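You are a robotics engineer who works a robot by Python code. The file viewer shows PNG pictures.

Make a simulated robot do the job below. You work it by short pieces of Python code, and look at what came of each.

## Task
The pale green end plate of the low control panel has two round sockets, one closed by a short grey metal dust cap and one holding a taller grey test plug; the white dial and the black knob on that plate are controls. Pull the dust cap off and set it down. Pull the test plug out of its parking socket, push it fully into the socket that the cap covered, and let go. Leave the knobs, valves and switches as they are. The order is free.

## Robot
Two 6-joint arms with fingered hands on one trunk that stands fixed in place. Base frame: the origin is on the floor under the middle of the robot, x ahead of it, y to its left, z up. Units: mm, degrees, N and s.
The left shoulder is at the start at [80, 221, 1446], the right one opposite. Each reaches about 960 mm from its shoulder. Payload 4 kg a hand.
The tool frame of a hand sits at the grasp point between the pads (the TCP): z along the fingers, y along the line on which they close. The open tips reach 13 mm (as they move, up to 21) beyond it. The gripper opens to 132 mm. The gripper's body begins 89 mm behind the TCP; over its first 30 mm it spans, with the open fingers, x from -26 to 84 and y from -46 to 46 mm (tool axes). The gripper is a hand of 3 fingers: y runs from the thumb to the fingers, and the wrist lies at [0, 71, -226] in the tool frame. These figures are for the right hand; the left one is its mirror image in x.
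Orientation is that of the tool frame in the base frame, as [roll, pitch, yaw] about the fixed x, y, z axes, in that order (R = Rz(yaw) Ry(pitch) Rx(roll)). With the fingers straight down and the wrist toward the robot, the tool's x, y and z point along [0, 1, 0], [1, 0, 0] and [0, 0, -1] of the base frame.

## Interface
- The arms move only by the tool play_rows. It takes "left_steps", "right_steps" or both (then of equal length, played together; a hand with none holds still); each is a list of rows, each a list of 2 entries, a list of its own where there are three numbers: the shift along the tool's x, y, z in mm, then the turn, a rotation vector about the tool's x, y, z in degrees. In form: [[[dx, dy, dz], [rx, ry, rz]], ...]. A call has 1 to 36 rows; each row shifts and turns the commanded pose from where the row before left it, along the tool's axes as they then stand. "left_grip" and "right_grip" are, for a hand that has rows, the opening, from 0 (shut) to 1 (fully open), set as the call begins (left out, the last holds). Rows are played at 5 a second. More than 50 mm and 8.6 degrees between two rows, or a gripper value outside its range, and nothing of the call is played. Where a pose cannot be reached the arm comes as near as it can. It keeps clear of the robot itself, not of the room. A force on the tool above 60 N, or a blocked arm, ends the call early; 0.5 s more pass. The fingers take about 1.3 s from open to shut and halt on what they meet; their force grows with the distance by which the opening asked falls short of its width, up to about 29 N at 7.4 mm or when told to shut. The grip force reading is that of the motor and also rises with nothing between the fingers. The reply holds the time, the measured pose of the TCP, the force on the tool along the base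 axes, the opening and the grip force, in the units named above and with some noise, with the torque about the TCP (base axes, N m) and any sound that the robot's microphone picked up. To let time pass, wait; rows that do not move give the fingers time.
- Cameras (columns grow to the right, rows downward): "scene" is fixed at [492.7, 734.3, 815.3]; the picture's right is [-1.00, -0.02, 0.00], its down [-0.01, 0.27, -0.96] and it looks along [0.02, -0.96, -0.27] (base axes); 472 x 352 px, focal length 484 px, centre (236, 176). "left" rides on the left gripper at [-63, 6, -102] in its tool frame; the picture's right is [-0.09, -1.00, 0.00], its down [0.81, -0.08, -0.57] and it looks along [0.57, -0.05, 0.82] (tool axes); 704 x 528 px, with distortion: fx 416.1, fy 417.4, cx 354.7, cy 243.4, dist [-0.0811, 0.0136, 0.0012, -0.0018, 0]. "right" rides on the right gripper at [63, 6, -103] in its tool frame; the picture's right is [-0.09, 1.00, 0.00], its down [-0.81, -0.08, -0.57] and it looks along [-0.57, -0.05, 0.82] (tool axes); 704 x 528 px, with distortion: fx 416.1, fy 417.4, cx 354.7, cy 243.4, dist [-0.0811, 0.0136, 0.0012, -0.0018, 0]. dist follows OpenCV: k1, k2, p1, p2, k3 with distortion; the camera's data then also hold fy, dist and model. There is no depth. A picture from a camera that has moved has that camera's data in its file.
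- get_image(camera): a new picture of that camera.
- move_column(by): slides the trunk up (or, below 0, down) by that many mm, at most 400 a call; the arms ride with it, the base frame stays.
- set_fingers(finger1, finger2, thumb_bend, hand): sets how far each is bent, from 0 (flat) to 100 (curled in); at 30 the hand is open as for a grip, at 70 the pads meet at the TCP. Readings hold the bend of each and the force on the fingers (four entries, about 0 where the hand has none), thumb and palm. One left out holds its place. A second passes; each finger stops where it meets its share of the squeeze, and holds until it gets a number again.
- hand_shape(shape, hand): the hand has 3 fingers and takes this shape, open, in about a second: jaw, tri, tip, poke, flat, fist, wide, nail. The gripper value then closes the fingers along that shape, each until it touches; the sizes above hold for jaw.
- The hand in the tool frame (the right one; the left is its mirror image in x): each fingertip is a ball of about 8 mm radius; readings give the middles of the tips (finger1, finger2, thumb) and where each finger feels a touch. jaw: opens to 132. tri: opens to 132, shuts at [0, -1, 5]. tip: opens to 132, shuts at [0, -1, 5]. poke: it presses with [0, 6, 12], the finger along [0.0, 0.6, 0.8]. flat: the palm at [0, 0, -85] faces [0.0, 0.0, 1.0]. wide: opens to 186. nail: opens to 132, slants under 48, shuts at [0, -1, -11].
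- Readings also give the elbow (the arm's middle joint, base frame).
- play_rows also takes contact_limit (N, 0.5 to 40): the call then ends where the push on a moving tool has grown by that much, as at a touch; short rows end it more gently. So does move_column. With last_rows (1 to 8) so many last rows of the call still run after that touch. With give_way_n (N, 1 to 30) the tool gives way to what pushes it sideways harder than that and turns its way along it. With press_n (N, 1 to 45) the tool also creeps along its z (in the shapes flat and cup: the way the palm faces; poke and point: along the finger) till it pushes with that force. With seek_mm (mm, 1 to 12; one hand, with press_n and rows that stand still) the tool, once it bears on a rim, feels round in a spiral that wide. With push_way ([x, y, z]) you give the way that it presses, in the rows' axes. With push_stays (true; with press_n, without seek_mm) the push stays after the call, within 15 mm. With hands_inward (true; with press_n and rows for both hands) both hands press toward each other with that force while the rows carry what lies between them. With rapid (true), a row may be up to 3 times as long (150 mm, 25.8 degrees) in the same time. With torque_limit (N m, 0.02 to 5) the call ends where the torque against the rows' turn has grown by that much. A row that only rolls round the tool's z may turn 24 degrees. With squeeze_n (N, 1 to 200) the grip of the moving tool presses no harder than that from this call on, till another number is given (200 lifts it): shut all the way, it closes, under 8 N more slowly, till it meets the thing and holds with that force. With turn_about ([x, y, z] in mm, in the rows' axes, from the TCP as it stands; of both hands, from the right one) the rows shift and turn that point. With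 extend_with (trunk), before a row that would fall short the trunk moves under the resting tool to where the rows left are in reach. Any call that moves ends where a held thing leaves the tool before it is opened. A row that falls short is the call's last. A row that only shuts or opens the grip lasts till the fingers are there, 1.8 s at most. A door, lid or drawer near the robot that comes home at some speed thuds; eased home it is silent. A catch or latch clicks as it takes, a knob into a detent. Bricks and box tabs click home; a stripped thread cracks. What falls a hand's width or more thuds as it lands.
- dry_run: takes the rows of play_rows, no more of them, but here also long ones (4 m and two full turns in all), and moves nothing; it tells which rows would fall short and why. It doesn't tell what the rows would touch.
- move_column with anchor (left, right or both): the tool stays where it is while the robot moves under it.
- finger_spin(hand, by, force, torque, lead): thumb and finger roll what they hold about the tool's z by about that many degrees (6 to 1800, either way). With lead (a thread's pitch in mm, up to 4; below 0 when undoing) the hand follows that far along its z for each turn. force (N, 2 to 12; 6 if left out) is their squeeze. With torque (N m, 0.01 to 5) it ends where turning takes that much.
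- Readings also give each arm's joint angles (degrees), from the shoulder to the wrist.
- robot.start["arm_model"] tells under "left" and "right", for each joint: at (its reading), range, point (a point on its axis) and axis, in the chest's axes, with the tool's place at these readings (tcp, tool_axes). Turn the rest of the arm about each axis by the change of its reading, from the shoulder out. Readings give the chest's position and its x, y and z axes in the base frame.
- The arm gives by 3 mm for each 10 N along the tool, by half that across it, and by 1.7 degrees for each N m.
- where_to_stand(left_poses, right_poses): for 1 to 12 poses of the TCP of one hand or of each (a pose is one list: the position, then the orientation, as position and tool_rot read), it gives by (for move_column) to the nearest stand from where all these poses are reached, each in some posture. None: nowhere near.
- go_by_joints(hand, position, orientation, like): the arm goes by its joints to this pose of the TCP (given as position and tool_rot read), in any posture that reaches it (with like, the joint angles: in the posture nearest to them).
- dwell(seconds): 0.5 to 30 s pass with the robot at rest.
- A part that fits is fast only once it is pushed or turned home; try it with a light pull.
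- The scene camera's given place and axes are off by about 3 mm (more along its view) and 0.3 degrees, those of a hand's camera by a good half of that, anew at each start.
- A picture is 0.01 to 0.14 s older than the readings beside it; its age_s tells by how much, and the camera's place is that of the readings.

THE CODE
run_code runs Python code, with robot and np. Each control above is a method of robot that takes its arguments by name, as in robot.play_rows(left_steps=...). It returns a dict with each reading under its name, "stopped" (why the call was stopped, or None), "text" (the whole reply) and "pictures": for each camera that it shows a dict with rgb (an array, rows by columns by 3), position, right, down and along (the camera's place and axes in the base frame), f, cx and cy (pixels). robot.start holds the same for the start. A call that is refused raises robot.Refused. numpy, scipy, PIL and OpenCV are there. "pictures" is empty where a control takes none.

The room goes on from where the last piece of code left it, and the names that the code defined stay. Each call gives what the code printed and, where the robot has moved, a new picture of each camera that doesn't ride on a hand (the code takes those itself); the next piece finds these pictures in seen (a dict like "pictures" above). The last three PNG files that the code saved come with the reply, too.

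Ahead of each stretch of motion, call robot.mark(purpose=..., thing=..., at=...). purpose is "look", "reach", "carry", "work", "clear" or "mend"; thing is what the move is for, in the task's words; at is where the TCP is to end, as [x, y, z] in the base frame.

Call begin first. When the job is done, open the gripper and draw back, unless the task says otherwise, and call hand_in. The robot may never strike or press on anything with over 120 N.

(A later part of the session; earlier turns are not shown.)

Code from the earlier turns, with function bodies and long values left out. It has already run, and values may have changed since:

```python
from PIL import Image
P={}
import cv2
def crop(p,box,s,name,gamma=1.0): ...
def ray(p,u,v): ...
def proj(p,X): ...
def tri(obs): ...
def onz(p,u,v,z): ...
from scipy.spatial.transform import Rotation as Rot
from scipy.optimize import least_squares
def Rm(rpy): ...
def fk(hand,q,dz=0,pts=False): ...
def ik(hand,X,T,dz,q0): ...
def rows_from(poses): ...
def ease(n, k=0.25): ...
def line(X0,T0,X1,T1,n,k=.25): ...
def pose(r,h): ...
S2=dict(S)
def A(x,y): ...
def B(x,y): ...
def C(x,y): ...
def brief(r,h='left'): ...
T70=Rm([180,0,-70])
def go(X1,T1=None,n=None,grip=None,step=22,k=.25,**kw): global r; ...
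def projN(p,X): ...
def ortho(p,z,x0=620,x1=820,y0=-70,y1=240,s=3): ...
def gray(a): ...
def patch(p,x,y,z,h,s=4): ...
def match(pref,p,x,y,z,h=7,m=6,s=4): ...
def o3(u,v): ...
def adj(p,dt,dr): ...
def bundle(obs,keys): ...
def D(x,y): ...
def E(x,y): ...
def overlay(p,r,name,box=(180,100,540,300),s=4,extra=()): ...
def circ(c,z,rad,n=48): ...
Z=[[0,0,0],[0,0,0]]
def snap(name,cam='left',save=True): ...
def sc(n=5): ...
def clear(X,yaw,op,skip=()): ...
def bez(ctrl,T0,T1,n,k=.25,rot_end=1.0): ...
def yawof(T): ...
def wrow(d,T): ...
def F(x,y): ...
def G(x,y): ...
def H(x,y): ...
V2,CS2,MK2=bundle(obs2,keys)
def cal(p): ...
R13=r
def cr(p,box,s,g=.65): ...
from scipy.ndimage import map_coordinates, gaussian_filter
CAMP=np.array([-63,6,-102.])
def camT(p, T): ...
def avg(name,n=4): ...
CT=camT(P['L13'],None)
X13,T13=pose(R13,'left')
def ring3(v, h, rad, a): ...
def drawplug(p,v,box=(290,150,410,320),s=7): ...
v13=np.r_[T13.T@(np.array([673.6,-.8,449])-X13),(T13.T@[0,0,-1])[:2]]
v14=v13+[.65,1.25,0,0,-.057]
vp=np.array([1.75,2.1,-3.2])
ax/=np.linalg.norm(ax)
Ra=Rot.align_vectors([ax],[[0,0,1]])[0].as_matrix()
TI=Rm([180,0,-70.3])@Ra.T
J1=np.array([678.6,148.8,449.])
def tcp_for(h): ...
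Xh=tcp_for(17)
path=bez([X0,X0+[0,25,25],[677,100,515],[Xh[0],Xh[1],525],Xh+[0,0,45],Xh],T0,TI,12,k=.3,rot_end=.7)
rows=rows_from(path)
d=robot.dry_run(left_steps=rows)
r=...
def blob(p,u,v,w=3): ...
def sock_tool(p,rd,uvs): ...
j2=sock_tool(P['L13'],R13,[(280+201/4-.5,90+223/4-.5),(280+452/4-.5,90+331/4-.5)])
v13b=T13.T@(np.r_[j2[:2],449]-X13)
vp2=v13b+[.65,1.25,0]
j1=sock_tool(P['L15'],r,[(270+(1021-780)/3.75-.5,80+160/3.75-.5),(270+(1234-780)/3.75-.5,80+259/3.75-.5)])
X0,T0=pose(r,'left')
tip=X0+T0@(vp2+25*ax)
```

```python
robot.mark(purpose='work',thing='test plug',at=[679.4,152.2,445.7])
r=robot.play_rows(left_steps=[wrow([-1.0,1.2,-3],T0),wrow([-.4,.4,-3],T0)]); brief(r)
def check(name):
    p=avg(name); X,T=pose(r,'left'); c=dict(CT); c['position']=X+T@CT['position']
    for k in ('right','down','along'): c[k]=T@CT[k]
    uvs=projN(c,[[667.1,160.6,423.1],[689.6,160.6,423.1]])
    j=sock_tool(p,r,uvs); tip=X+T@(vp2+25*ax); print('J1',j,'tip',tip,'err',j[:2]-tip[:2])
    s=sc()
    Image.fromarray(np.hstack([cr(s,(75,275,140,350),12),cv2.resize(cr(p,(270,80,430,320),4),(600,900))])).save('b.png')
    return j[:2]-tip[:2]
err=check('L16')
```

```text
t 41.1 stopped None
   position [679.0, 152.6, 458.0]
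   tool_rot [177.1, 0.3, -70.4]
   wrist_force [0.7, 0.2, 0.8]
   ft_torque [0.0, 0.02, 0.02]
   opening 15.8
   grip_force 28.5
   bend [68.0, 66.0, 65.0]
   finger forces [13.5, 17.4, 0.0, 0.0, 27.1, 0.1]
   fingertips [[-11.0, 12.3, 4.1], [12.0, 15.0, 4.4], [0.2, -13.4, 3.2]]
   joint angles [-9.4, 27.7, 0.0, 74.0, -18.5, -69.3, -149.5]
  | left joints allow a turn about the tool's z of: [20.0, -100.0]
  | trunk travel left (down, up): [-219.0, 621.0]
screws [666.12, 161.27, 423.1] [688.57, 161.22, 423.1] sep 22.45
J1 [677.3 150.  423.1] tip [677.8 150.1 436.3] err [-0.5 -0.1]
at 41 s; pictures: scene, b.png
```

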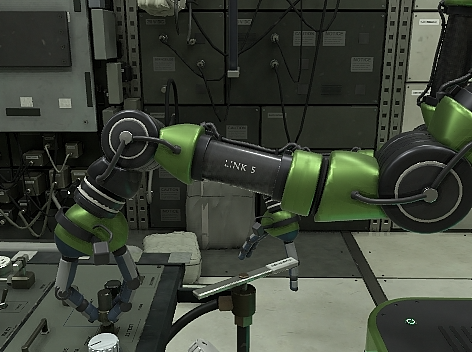

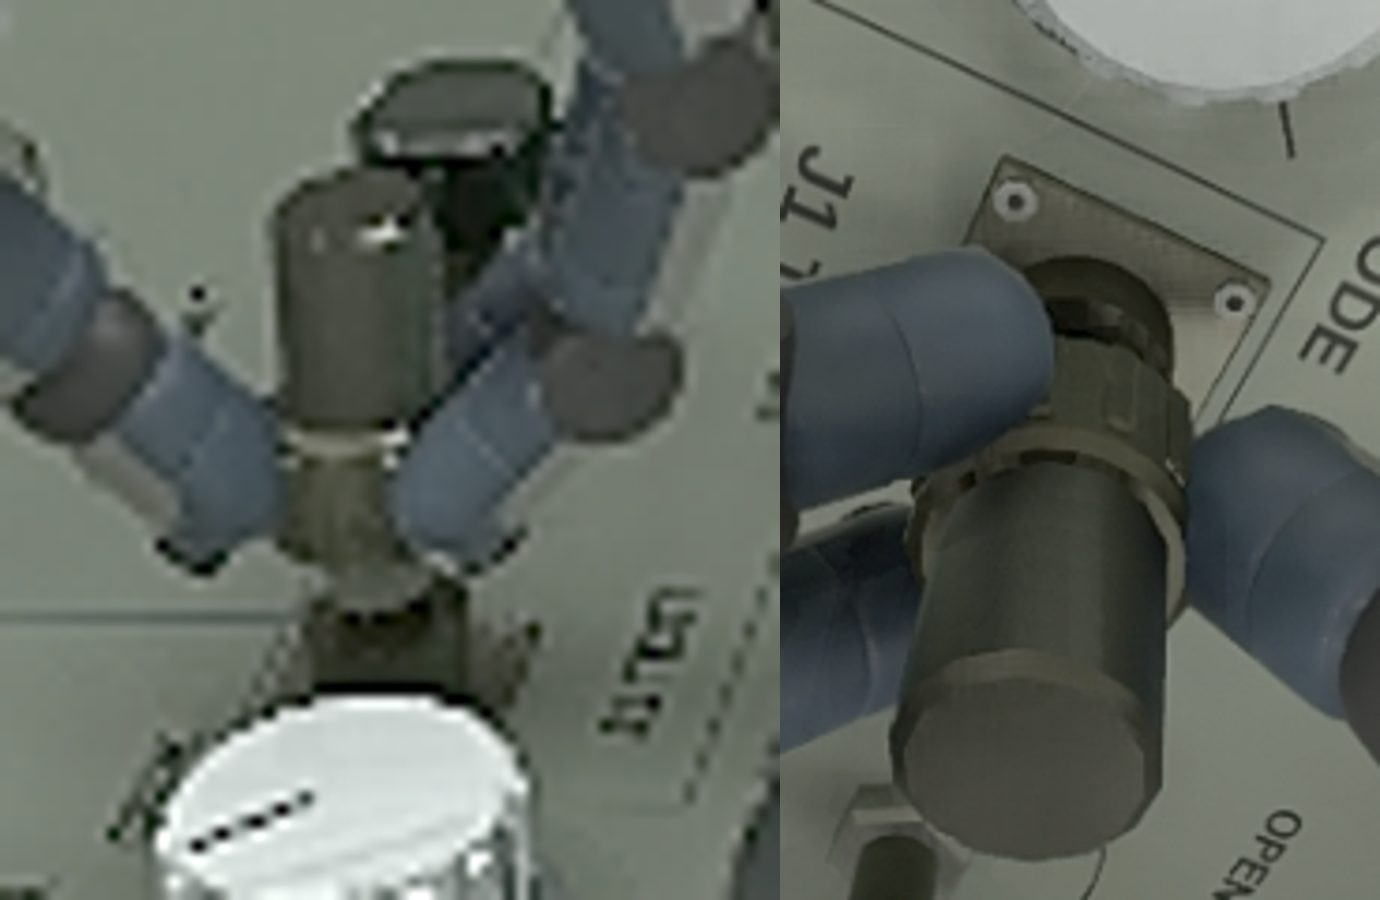

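```python
X0,T0=pose(r,'left')
rows=[wrow([-.45,-.1,-1.8],T0)]+[wrow([0,0,-1.5],T0)]*9
r=robot.play_rows(left_steps=rows,contact_limit=10); brief(r)
err=check('L17')
```

```text
t 43.2 stopped stopped in row 8 (left hand): the force on the tool changed by as much as was asked; the commanded pose now lies on the row's line, as far along as the tool got
   position [678.0, 151.2, 453.7]
   tool_rot [177.0, 0.2, -70.4]
   wrist_force [1.5, -0.8, 1.1]
   ft_torque [-0.05, 0.01, 0.05]
   opening 16.6
   grip_force 28.9
   bend [69.0, 67.0, 65.0]
   finger forces [12.6, 18.7, 0.1, 0.0, 27.4, 0.0]
   fingertips [[-12.0, 11.0, 3.6], [11.6, 14.5, 3.6], [-0.9, -14.7, 3.3]]
   joint angles [-9.4, 27.4, 0.0, 73.7, -18.5, -68.8, -149.3]
  | left joints allow a turn about the tool's z of: [20.0, -100.0]
  | trunk travel left (down, up): [-219.0, 621.0]
  | stopped in row 8 (left hand): the force on the tool changed by as much as was asked; the commanded pose now lies on the row's line, as far along as the tool got
screws [666.17, 160.02, 423.1] [688.58, 160.1, 423.1] sep 22.41
J1 [677.4 148.8 423.1] tip [676.8 148.6 432. ] err [0.6 0.1]
at 43 s; pictures: scene, b.png
```

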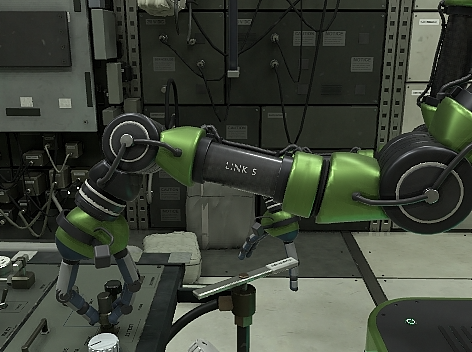

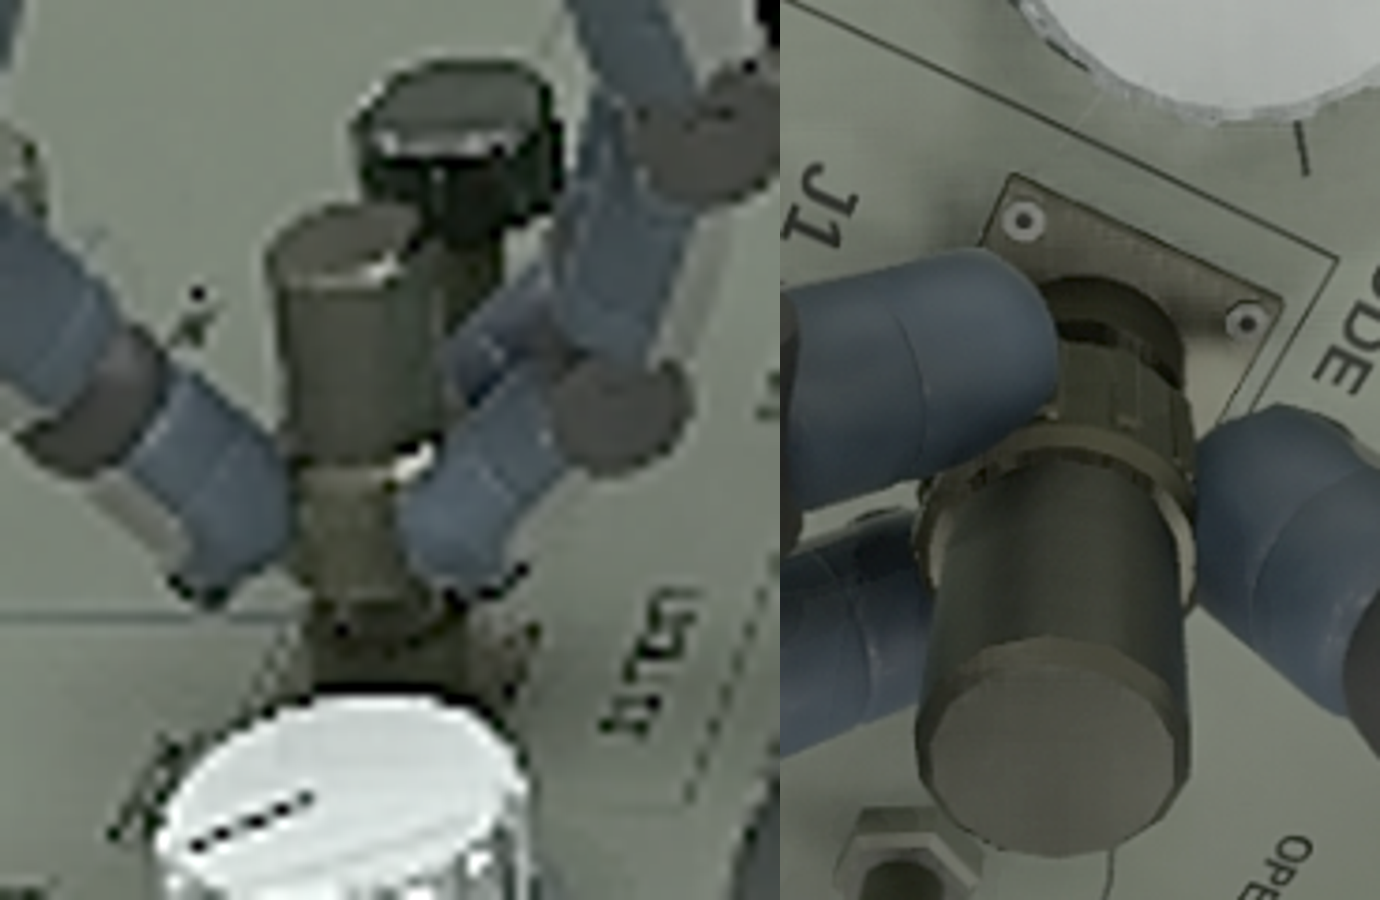

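```python
def edgefit(p,v0,shape=None,free_shape=False,vis=False):
    g=gaussian_filter(gray(p['rgb']),.7); gy,gx=np.gradient(np.log(g+8))
    sh0=np.array([23.6,7.7,22.4,8.8,10.1,-1.2,11.2]) if shape is None else shape
    def curves(v,sh):
        d=np.radians
        cs=[ring3(v,sh[0],sh[1],d(np.linspace(-65,65,22))),ring3(v,sh[0],sh[1],d(np.linspace(140,220,14))),ring3(v,sh[2],sh[3],d(np.linspace(140,220,14))),ring3(v,0,sh[4],d(np.linspace(175,235,12))),ring3(v,sh[5],sh[6],d(np.linspace(175,235,12)))]
        for sg in (1,-1):
            an=np.arctan2(CT['position'][1]-v[1],CT['position'][0]-v[0])+sg*np.arccos(sh[3]/64)
            cs.append(np.vstack([ring3(v,h,sh[3],np.array([an])) for h in np.linspace(6,21,16)]))
        return [projN(CT,c) for c in cs]
    def score(v,sh):
        s=0
        for c in curves(v,sh):
            t=np.gradient(c,axis=0); n=np.stack([-t[:,1],t[:,0]],1); n/=np.linalg.norm(n,axis=1)[:,None]
            e=np.abs(map_coordinates(gx,c.T[::-1],order=3)*n[:,0]+map_coordinates(gy,c.T[::-1],order=3)*n[:,1])
            s+=np.sqrt(e+.003).mean()
        return s
    from scipy.optimize import minimize
    sc_=np.array([1,1,1,.04,.04]); best=None; rng=np.random.default_rng(0)
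    for i in range(6):
        x0=rng.normal(0,.2,5+(7 if free_shape else 0))*(i>0)
        f=lambda x: -score(v0+x[:5]*sc_,sh0+(x[5:] if free_shape else 0))+.05*x[2]**2+(.03*np.sum(x[5:]**2)+.3*np.sum(x[2:5]**2) if free_shape else 0)
        s=minimize(f,x0,method='Powell',bounds=[(a-.7,a+.7) for a in x0],options=dict(xtol=.01,ftol=1e-4))
        if best is None or s.fun<best.fun: best=s
    v=v0+best.x[:5]*sc_; sh=sh0+(best.x[5:] if free_shape else 0)
    box=(290,150,410,320); im=cr(p,box,5,.5).copy()
    for c in curves(v,sh):
        for u,w in c: cv2.circle(im,(int((u+.5-box[0])*5),int((w+.5-box[1])*5)),1,(255,255,0),-1)
    print(np.round(v,3).tolist(),np.round(sh,2).tolist(),round(-best.fun,3)); return v,sh,im
for k in ('L13','L16','L17'): P[k]=dict(P[k])
import scipy.ndimage as ndi
_mc=ndi.map_coordinates
map_coordinates=lambda a,c,order=1: _mc(a,c,order=1)
va,SH,i1=edgefit(P['L13'],np.r_[v13b+[-.2,0,0],.002,.002],free_shape=True)
vb,_,i2=edgefit(P['L16'],va+[.65,1.25,0,0,-.057],SH)
vc,_,i3=edgefit(P['L17'],va+[.5,.65,0,.015,-.012],SH)
Image.fromarray(np.hstack([i1,i2,i3])).save('a.png')
```

```text
[1.169, 0.789, -3.185, 0.004, 0.004] [23.55, 7.7, 22.05, 8.77, 10.23, -1.34, 11.31] 2.952
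[1.581, 2.385, -3.185, -0.016, -0.035] [23.55, 7.7, 22.05, 8.77, 10.23, -1.34, 11.31] 2.935
[1.437, 1.367, -3.592, 0.027, -0.01] [23.55, 7.7, 22.05, 8.77, 10.23, -1.34, 11.31] 2.722
at 43 s; pictures: a.png
```

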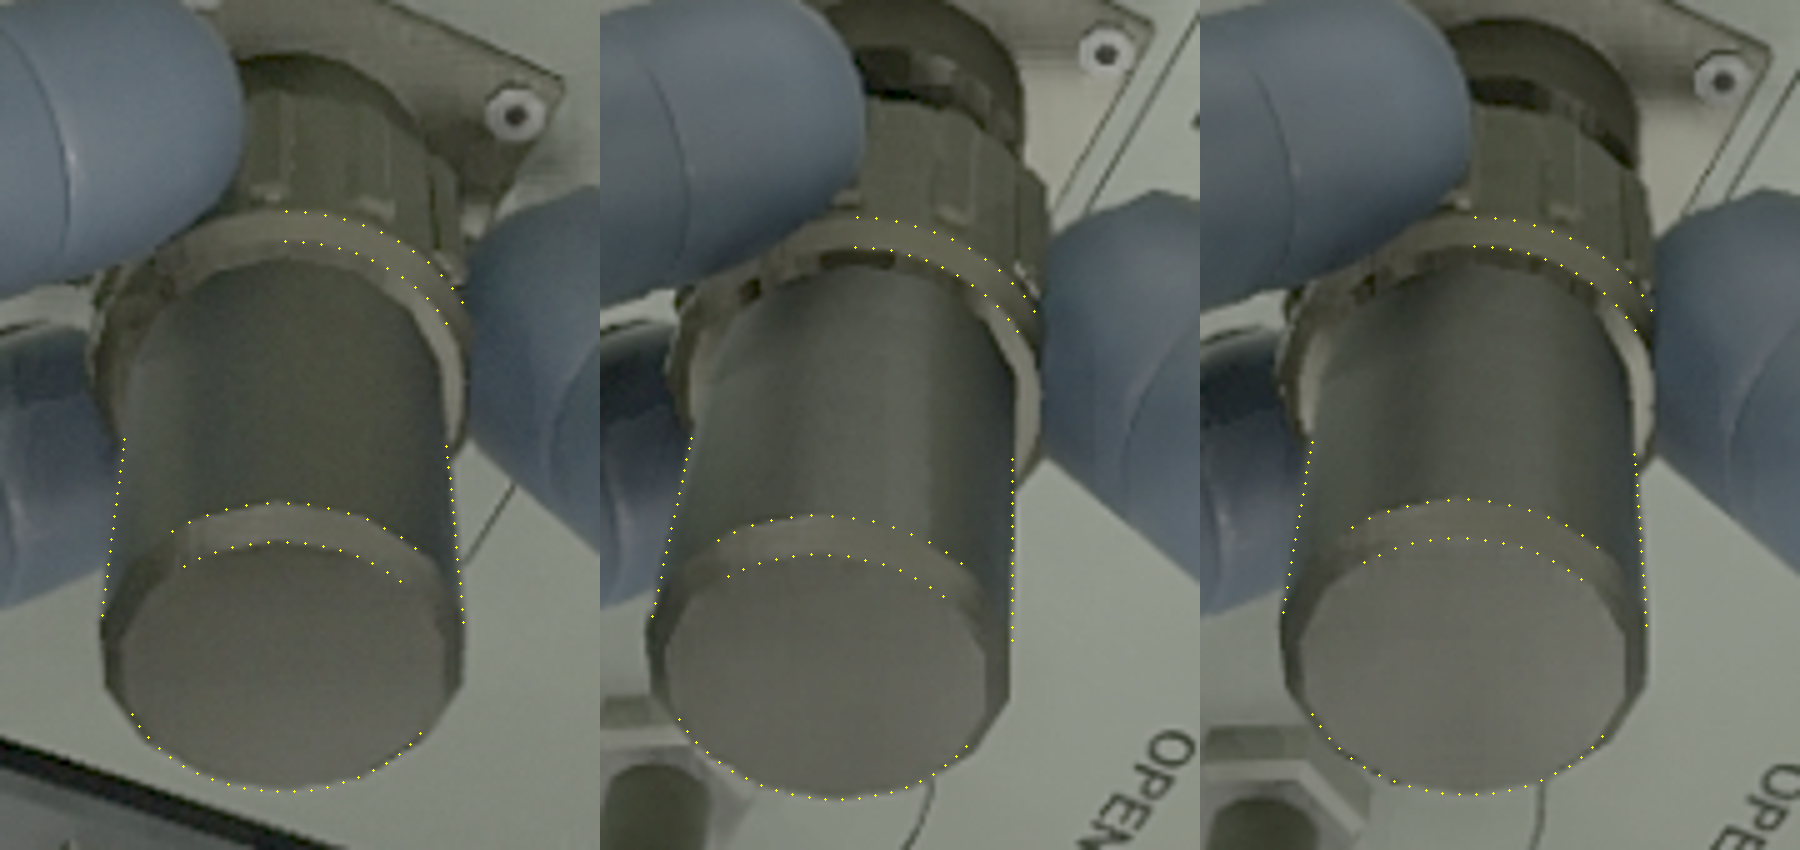

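```python
X0,T0=pose(r,'left')
lean=np.array([.015,-.014,1]); lean/=np.linalg.norm(lean)
tipT=np.array([2.2,1.1,21.5])
Tn=Rm([180,0,-70.3])@Rot.align_vectors([lean],[[0,0,1]])[0].as_matrix().T
rv=Rot.from_matrix(T0.T@Tn).as_rotvec(degrees=True); print(rv)
row=[[float(v) for v in T0.T@np.array([.45,.2,.3])],[float(v) for v in rv/2]]
robot.mark(purpose='mend',thing='test plug',at=[678,151,454])
r=robot.play_rows(left_steps=[row,row],turn_about=[float(v) for v in tipT]); brief(r)
def check2(name,v0):
    p=avg(name); X,T=pose(r,'left'); c=dict(CT); c['position']=X+T@CT['position']
    for k in ('right','down','along'): c[k]=T@CT[k]
    j=sock_tool(p,r,projN(c,[[666.9,160.6,423.1],[689.4,160.6,423.1]]))
    v,_,im=edgefit(p,v0,SH); d=v-va; a=np.array([d[3]+.002,d[4]+.002,1]); top=X+T@(v13b+d[:3]); tip=top+25*(T@a)
    print('J1',j,'ring top',top,'tip',tip,'err',j[:2]-tip[:2],'lean deg',np.degrees((T@a)[:2]))
    s=sc(); Image.fromarray(np.hstack([cr(s,(75,275,140,350),12)[:850],im])).save('b.png')
    return v,j[:2]-tip[:2]
vd,err=check2('L18',vc)
```

```text
[ 2.2 -0.7 -0.1]
t 44.1 stopped None
   position [678.4, 151.3, 453.5]
   tool_rot [179.1, 0.7, -70.3]
   wrist_force [0.1, 0.0, -0.2]
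   ft_torque [0.0, 0.01, 0.0]
   opening 16.5
   grip_force 28.9
   bend [69.0, 67.0, 65.0]
   finger forces [13.0, 18.5, 0.0, 0.1, 26.8, 0.1]
   fingertips [[-12.0, 11.0, 3.6], [11.6, 14.5, 3.6], [-0.9, -14.7, 3.3]]
   joint angles [-10.0, 26.3, 0.0, 75.1, -20.3, -67.6, -148.5]
  | left joints allow a turn about the tool's z of: [20.0, -110.0]
  | trunk travel left (down, up): [-219.0, 621.0]
screws [666.23, 160.12, 423.1] [688.65, 160.12, 423.1] sep 22.42
[1.185, 1.576, -3.857, 0.015, -0.002] [23.55, 7.7, 22.05, 8.77, 10.23, -1.34, 11.31] 2.749
J1 [677.4 148.8 423.1] ring top [677.3 149.4 457.4] tip [677.  149.2 432.4] err [ 0.4 -0.4] lean deg [-0.6 -0.3]
at 44 s; pictures: scene, b.png
```

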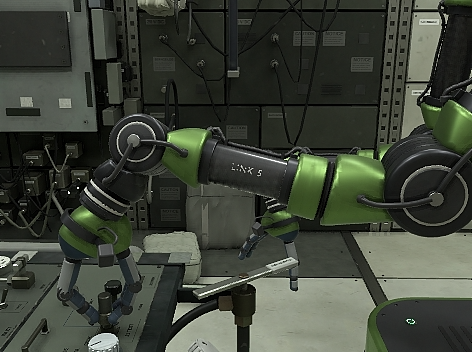

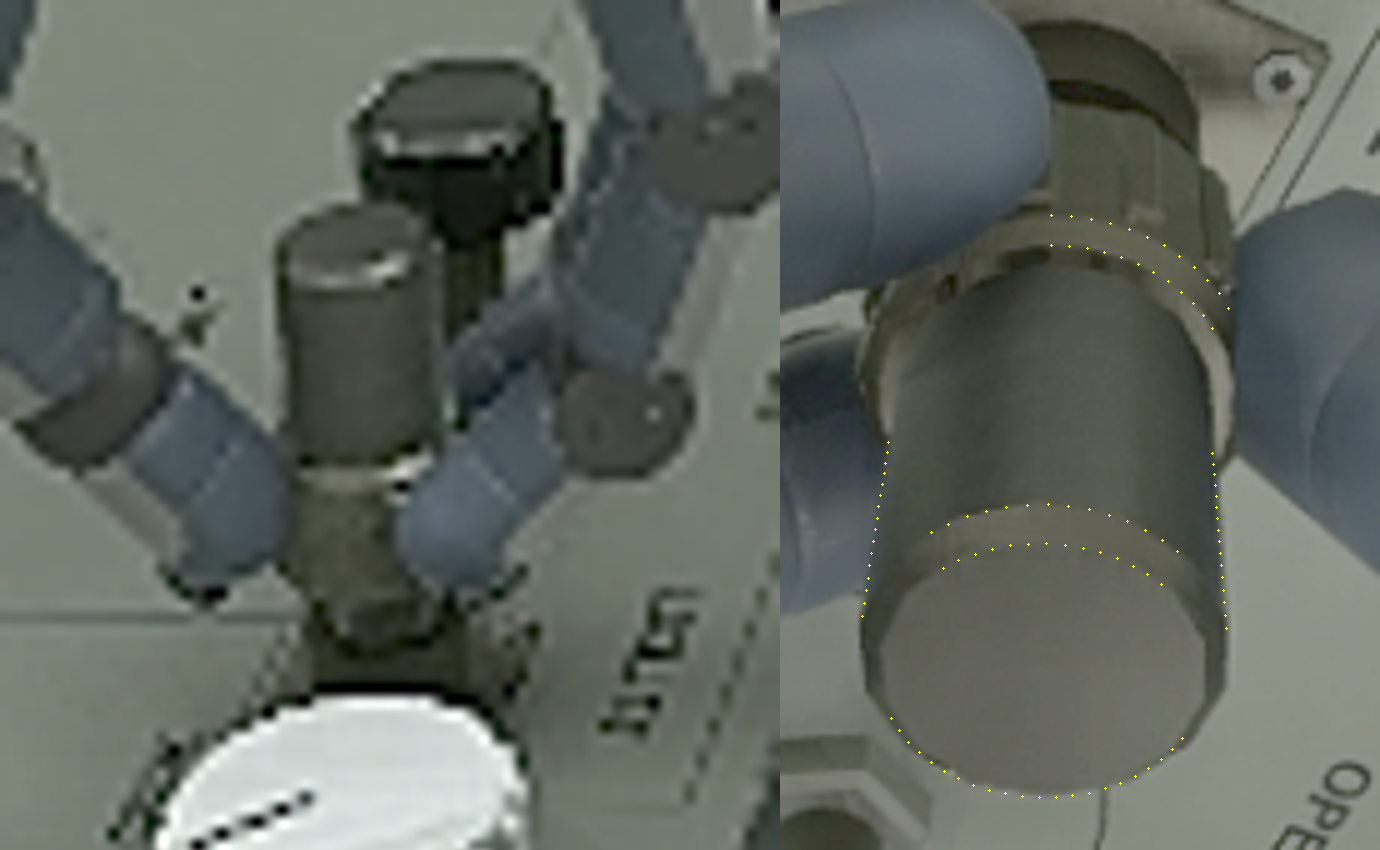

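```python
X0,T0=pose(r,'left')
robot.mark(purpose='work',thing='test plug',at=[678.6,151,445])
r=robot.play_rows(left_steps=[Z]*3,press_n=20,seek_mm=2,push_way=[float(v) for v in T0.T@[0,0,-1]]); brief(r)
ve,err=check2('L19',vd)
Image.fromarray(P['L19']['rgb']).save('a.png')
```

```text
t 46.1 stopped stopped in row 3 (left hand): it sank and bears again, or is held from two sides; the commanded pose is now the measured one
   position [678.8, 153.3, 444.7]
   tool_rot [179.2, 0.9, -70.3]
   wrist_force [-4.3, -1.2, 3.7]
   ft_torque [0.0, 0.06, 0.02]
   opening 16.6
   grip_force 29.4
   bend [68.0, 66.0, 65.0]
   finger forces [14.8, 20.1, 0.0, 0.0, 26.1, 0.0]
   fingertips [[-11.3, 12.0, 4.5], [11.6, 14.5, 3.6], [0.1, -13.9, 3.1]]
   joint angles [-10.1, 26.4, 0.0, 73.6, -20.8, -66.4, -147.9]
  | left joints allow a turn about the tool's z of: [20.0, -100.0]
  | the left tool went since the first touch: [0.3, 0.1, 0.4]
  | trunk travel left (down, up): [-219.0, 621.0]
  | heard: snap
  | stopped in row 3 (left hand): it sank and bears again, or is held from two sides; the commanded pose is now the measured one
screws [665.83, 161.94, 423.1] [689.96, 158.9, 423.1] sep 24.32
[1.28, 2.139, -4.037, 0.012, -0.005] [23.55, 7.7, 22.05, 8.77, 10.23, -1.34, 11.31] 2.864
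J1 [677.9 149.1 423.1] ring top [677.2 151.1 448.8] tip [677.  151.1 423.8] err [ 0.9 -2. ] lean deg [-0.5  0.2]
at 46 s; pictures: scene, b.png, a.png
```

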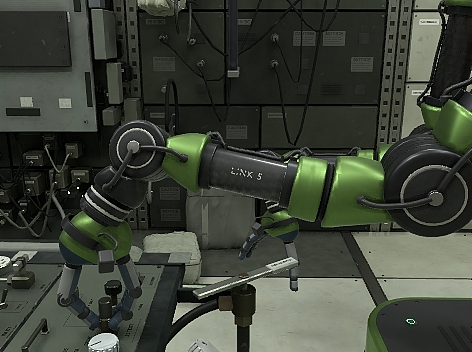

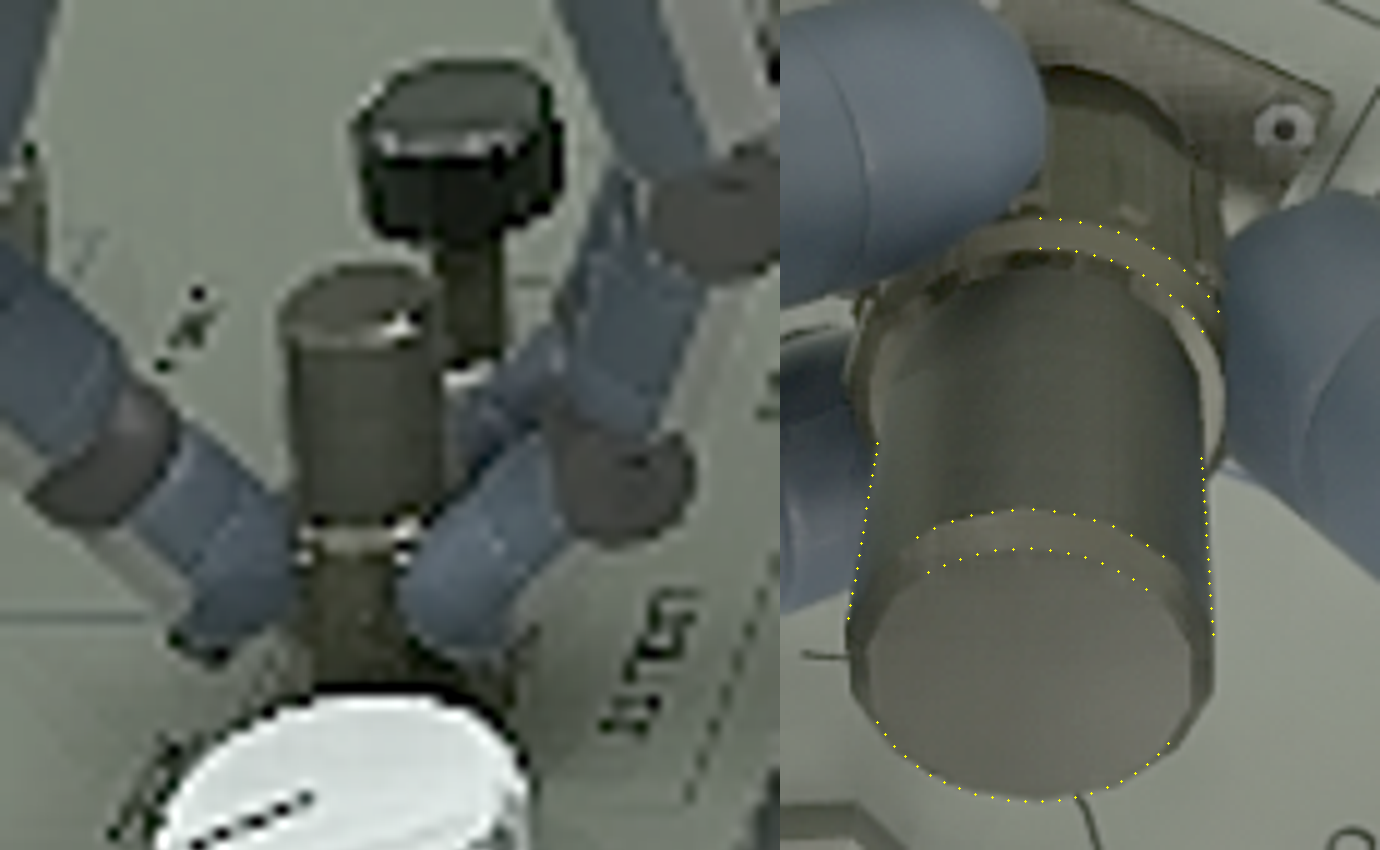

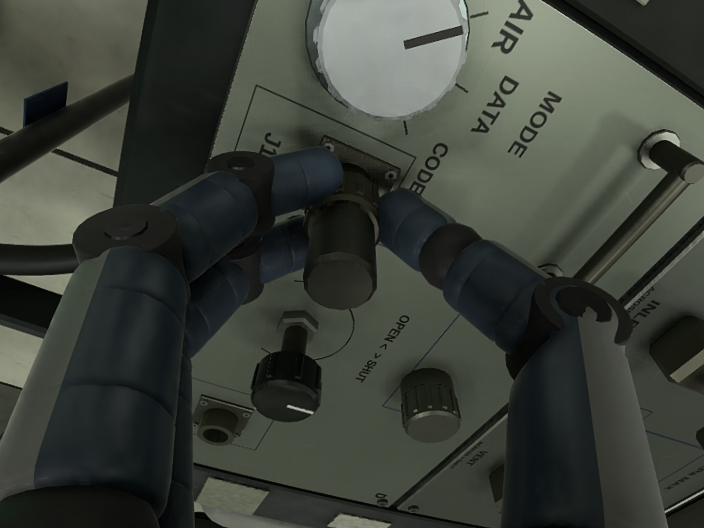

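```python
robot.mark(purpose='clear',thing='test plug',at=[640,160,570])
r=robot.play_rows(left_steps=[Z],left_grip=0.33); brief(r)
p=avg('L20')
Image.fromarray(np.hstack([cr(P['L12'],(280,100,430,330),4),cr(p,(280,100,430,330),4)])).save('a.png')
```

```text
t 48.2 stopped None
   position [678.6, 153.2, 444.6]
   tool_rot [179.3, 0.9, -70.3]
   wrist_force [0.2, 0.3, -0.4]
   ft_torque [0.01, -0.03, 0.02]
   opening 44.3
   grip_force 0.0
   bend [56.0, 57.0, 57.0]
   finger forces [0.0, 0.0, 0.0, 0.0, 0.1, 0.1]
   fingertips [[-12.1, 30.7, 4.9], [11.6, 30.4, 4.8], [0.1, -29.8, 4.5]]
   joint angles [-10.2, 26.2, 0.0, 73.8, -20.9, -66.4, -147.9]
  | left joints allow a turn about the tool's z of: [20.0, -100.0]
  | trunk travel left (down, up): [-219.0, 621.0]
at 48 s; pictures: scene, a.png
```

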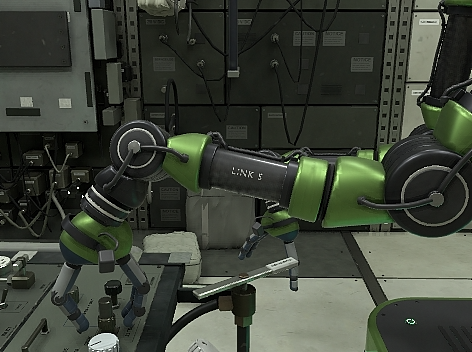

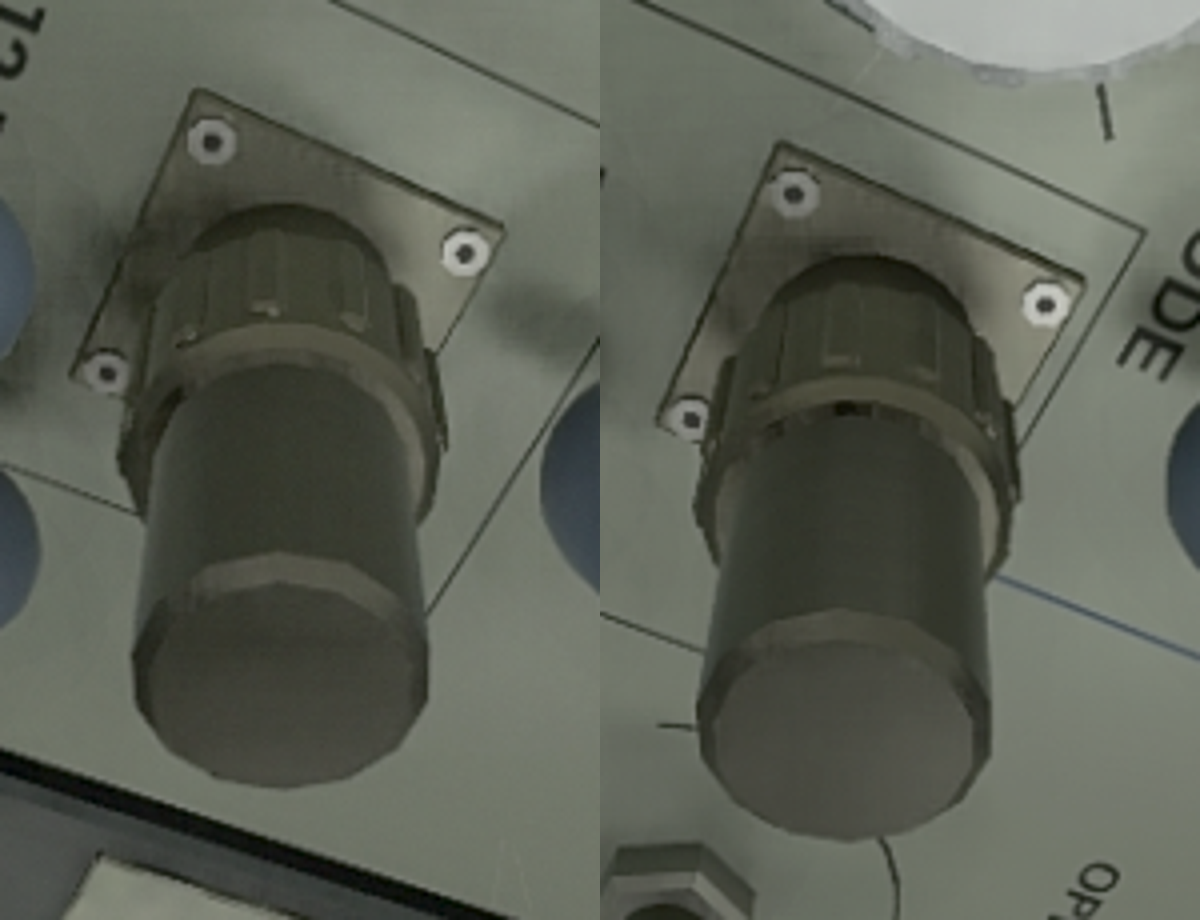

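```python
X0,T0=pose(r,'left')
path=bez([X0,X0+[0,0,70],X0+[0,0,110],[640,165,580]],T0,T70,9,k=.3)
robot.mark(purpose='clear',thing='test plug',at=[640,165,580])
r=robot.play_rows(left_steps=rows_from(path),left_grip=1.0); brief(r)
p=avg('L21'); Image.fromarray(p['rgb']).save('a.png')
Image.fromarray(np.hstack([ortho(CS2['L3'],420.3),ortho(cal(p),420.3)])).save('b.png')
s=sc(); Image.fromarray(np.hstack([cr(S2,(0,232,310,352),3),cr(s,(0,232,310,352),3)])).save('c.png')
```

```text
t 50.6 stopped None
   position [642.0, 163.5, 579.4]
   tool_rot [179.9, 0.0, -69.8]
   wrist_force [0.2, 0.1, -1.0]
   ft_torque [0.01, 0.0, 0.0]
   opening 132.0
   grip_force 0.0
   bend [30.0, 30.0, 30.0]
   finger forces [0.0, 0.0, 0.0, 0.0, 0.1, 0.0]
   fingertips [[-12.2, 73.7, 5.9], [12.5, 73.9, 4.4], [0.1, -75.0, 4.0]]
   joint angles [-9.5, 25.3, 0.0, 98.6, -18.5, -87.9, -155.7]
  | left joints allow a turn about the tool's z of: [10.0, -60.0]
  | trunk travel left (down, up): [-219.0, 621.0]
at 51 s; pictures: scene, a.png, b.png, c.png
```

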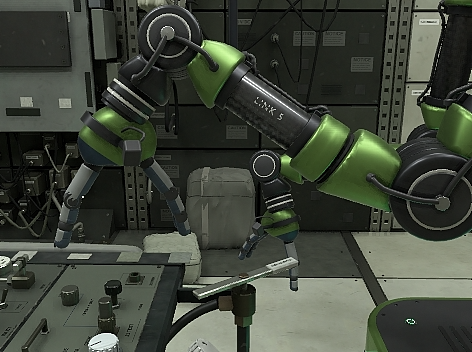

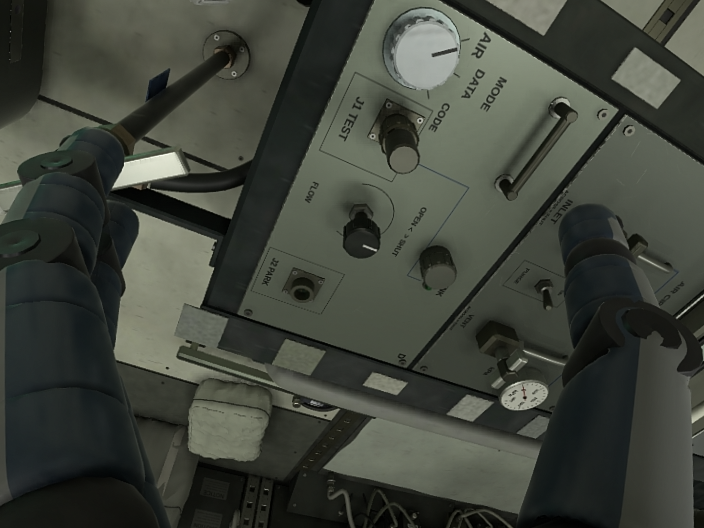

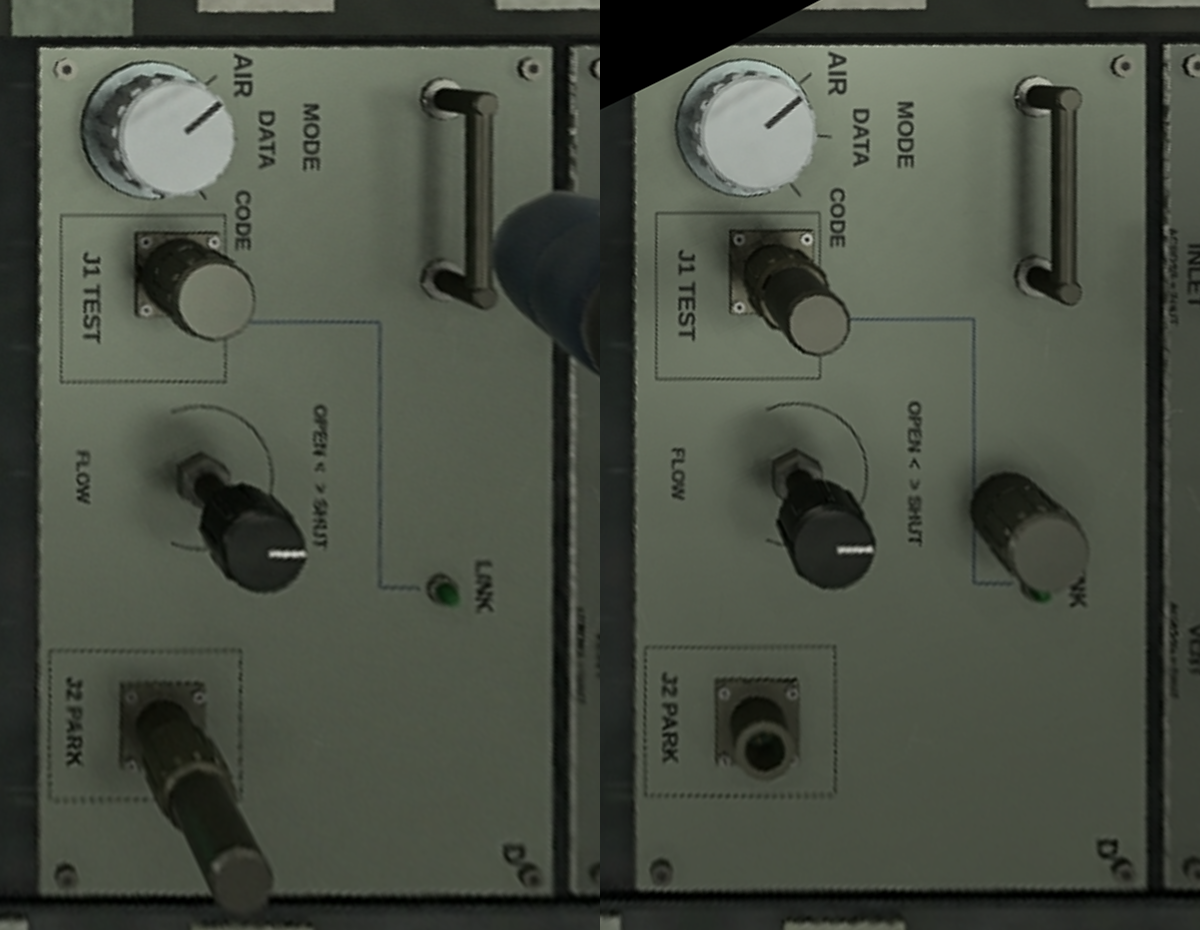

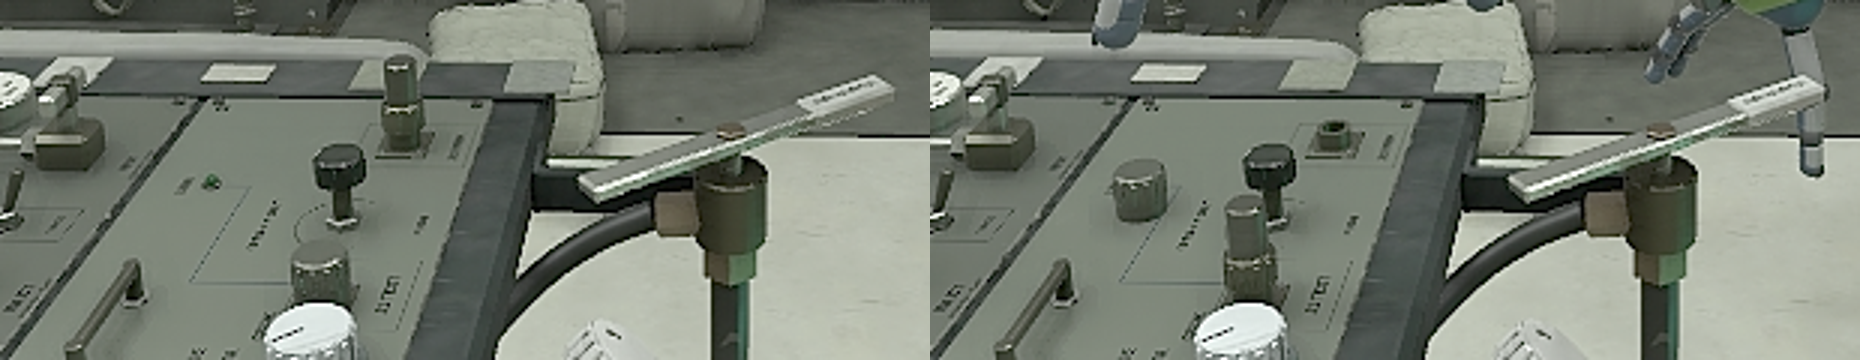

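```python
def fitheight(p,centre,uvs):
    return [round(float(least_squares(lambda z: projN(p,[*centre,z[0]])[0]-uv,[472.]).x[0]),2) for uv in uvs]
def seat(p,rd,scr,topuv):
    X,T=pose(rd,'left') if rd else (None,None); c=cal(p)
    pts=[onz(c,*blob(p,*uv),423.1) for uv in scr]; cen=((pts[1]+pts[2])/2)[:2]
    print(cen,'sep',round(np.linalg.norm(pts[0]-pts[1]),2),'top z',fitheight(c,cen,[topuv]))
q=lambda x,y:(280+x/4-.5,100+y/4-.5)
seat(P['L12'],None,[q(212,142),q(465,253),q(107,373)],q(281,686))
seat(P['L20'],None,[q(794-600,194),q(1045-600,303),q(691-600,419)],q(845-600,739))
```

```text
[673.7  -0.9] sep 22.36 top z [472.04]
[679.7 148. ] sep 22.59 top z [472.22]
at 51 s; pictures: none, as the robot has not moved
```

Request:
hand_in()

```text
Handed in.
```

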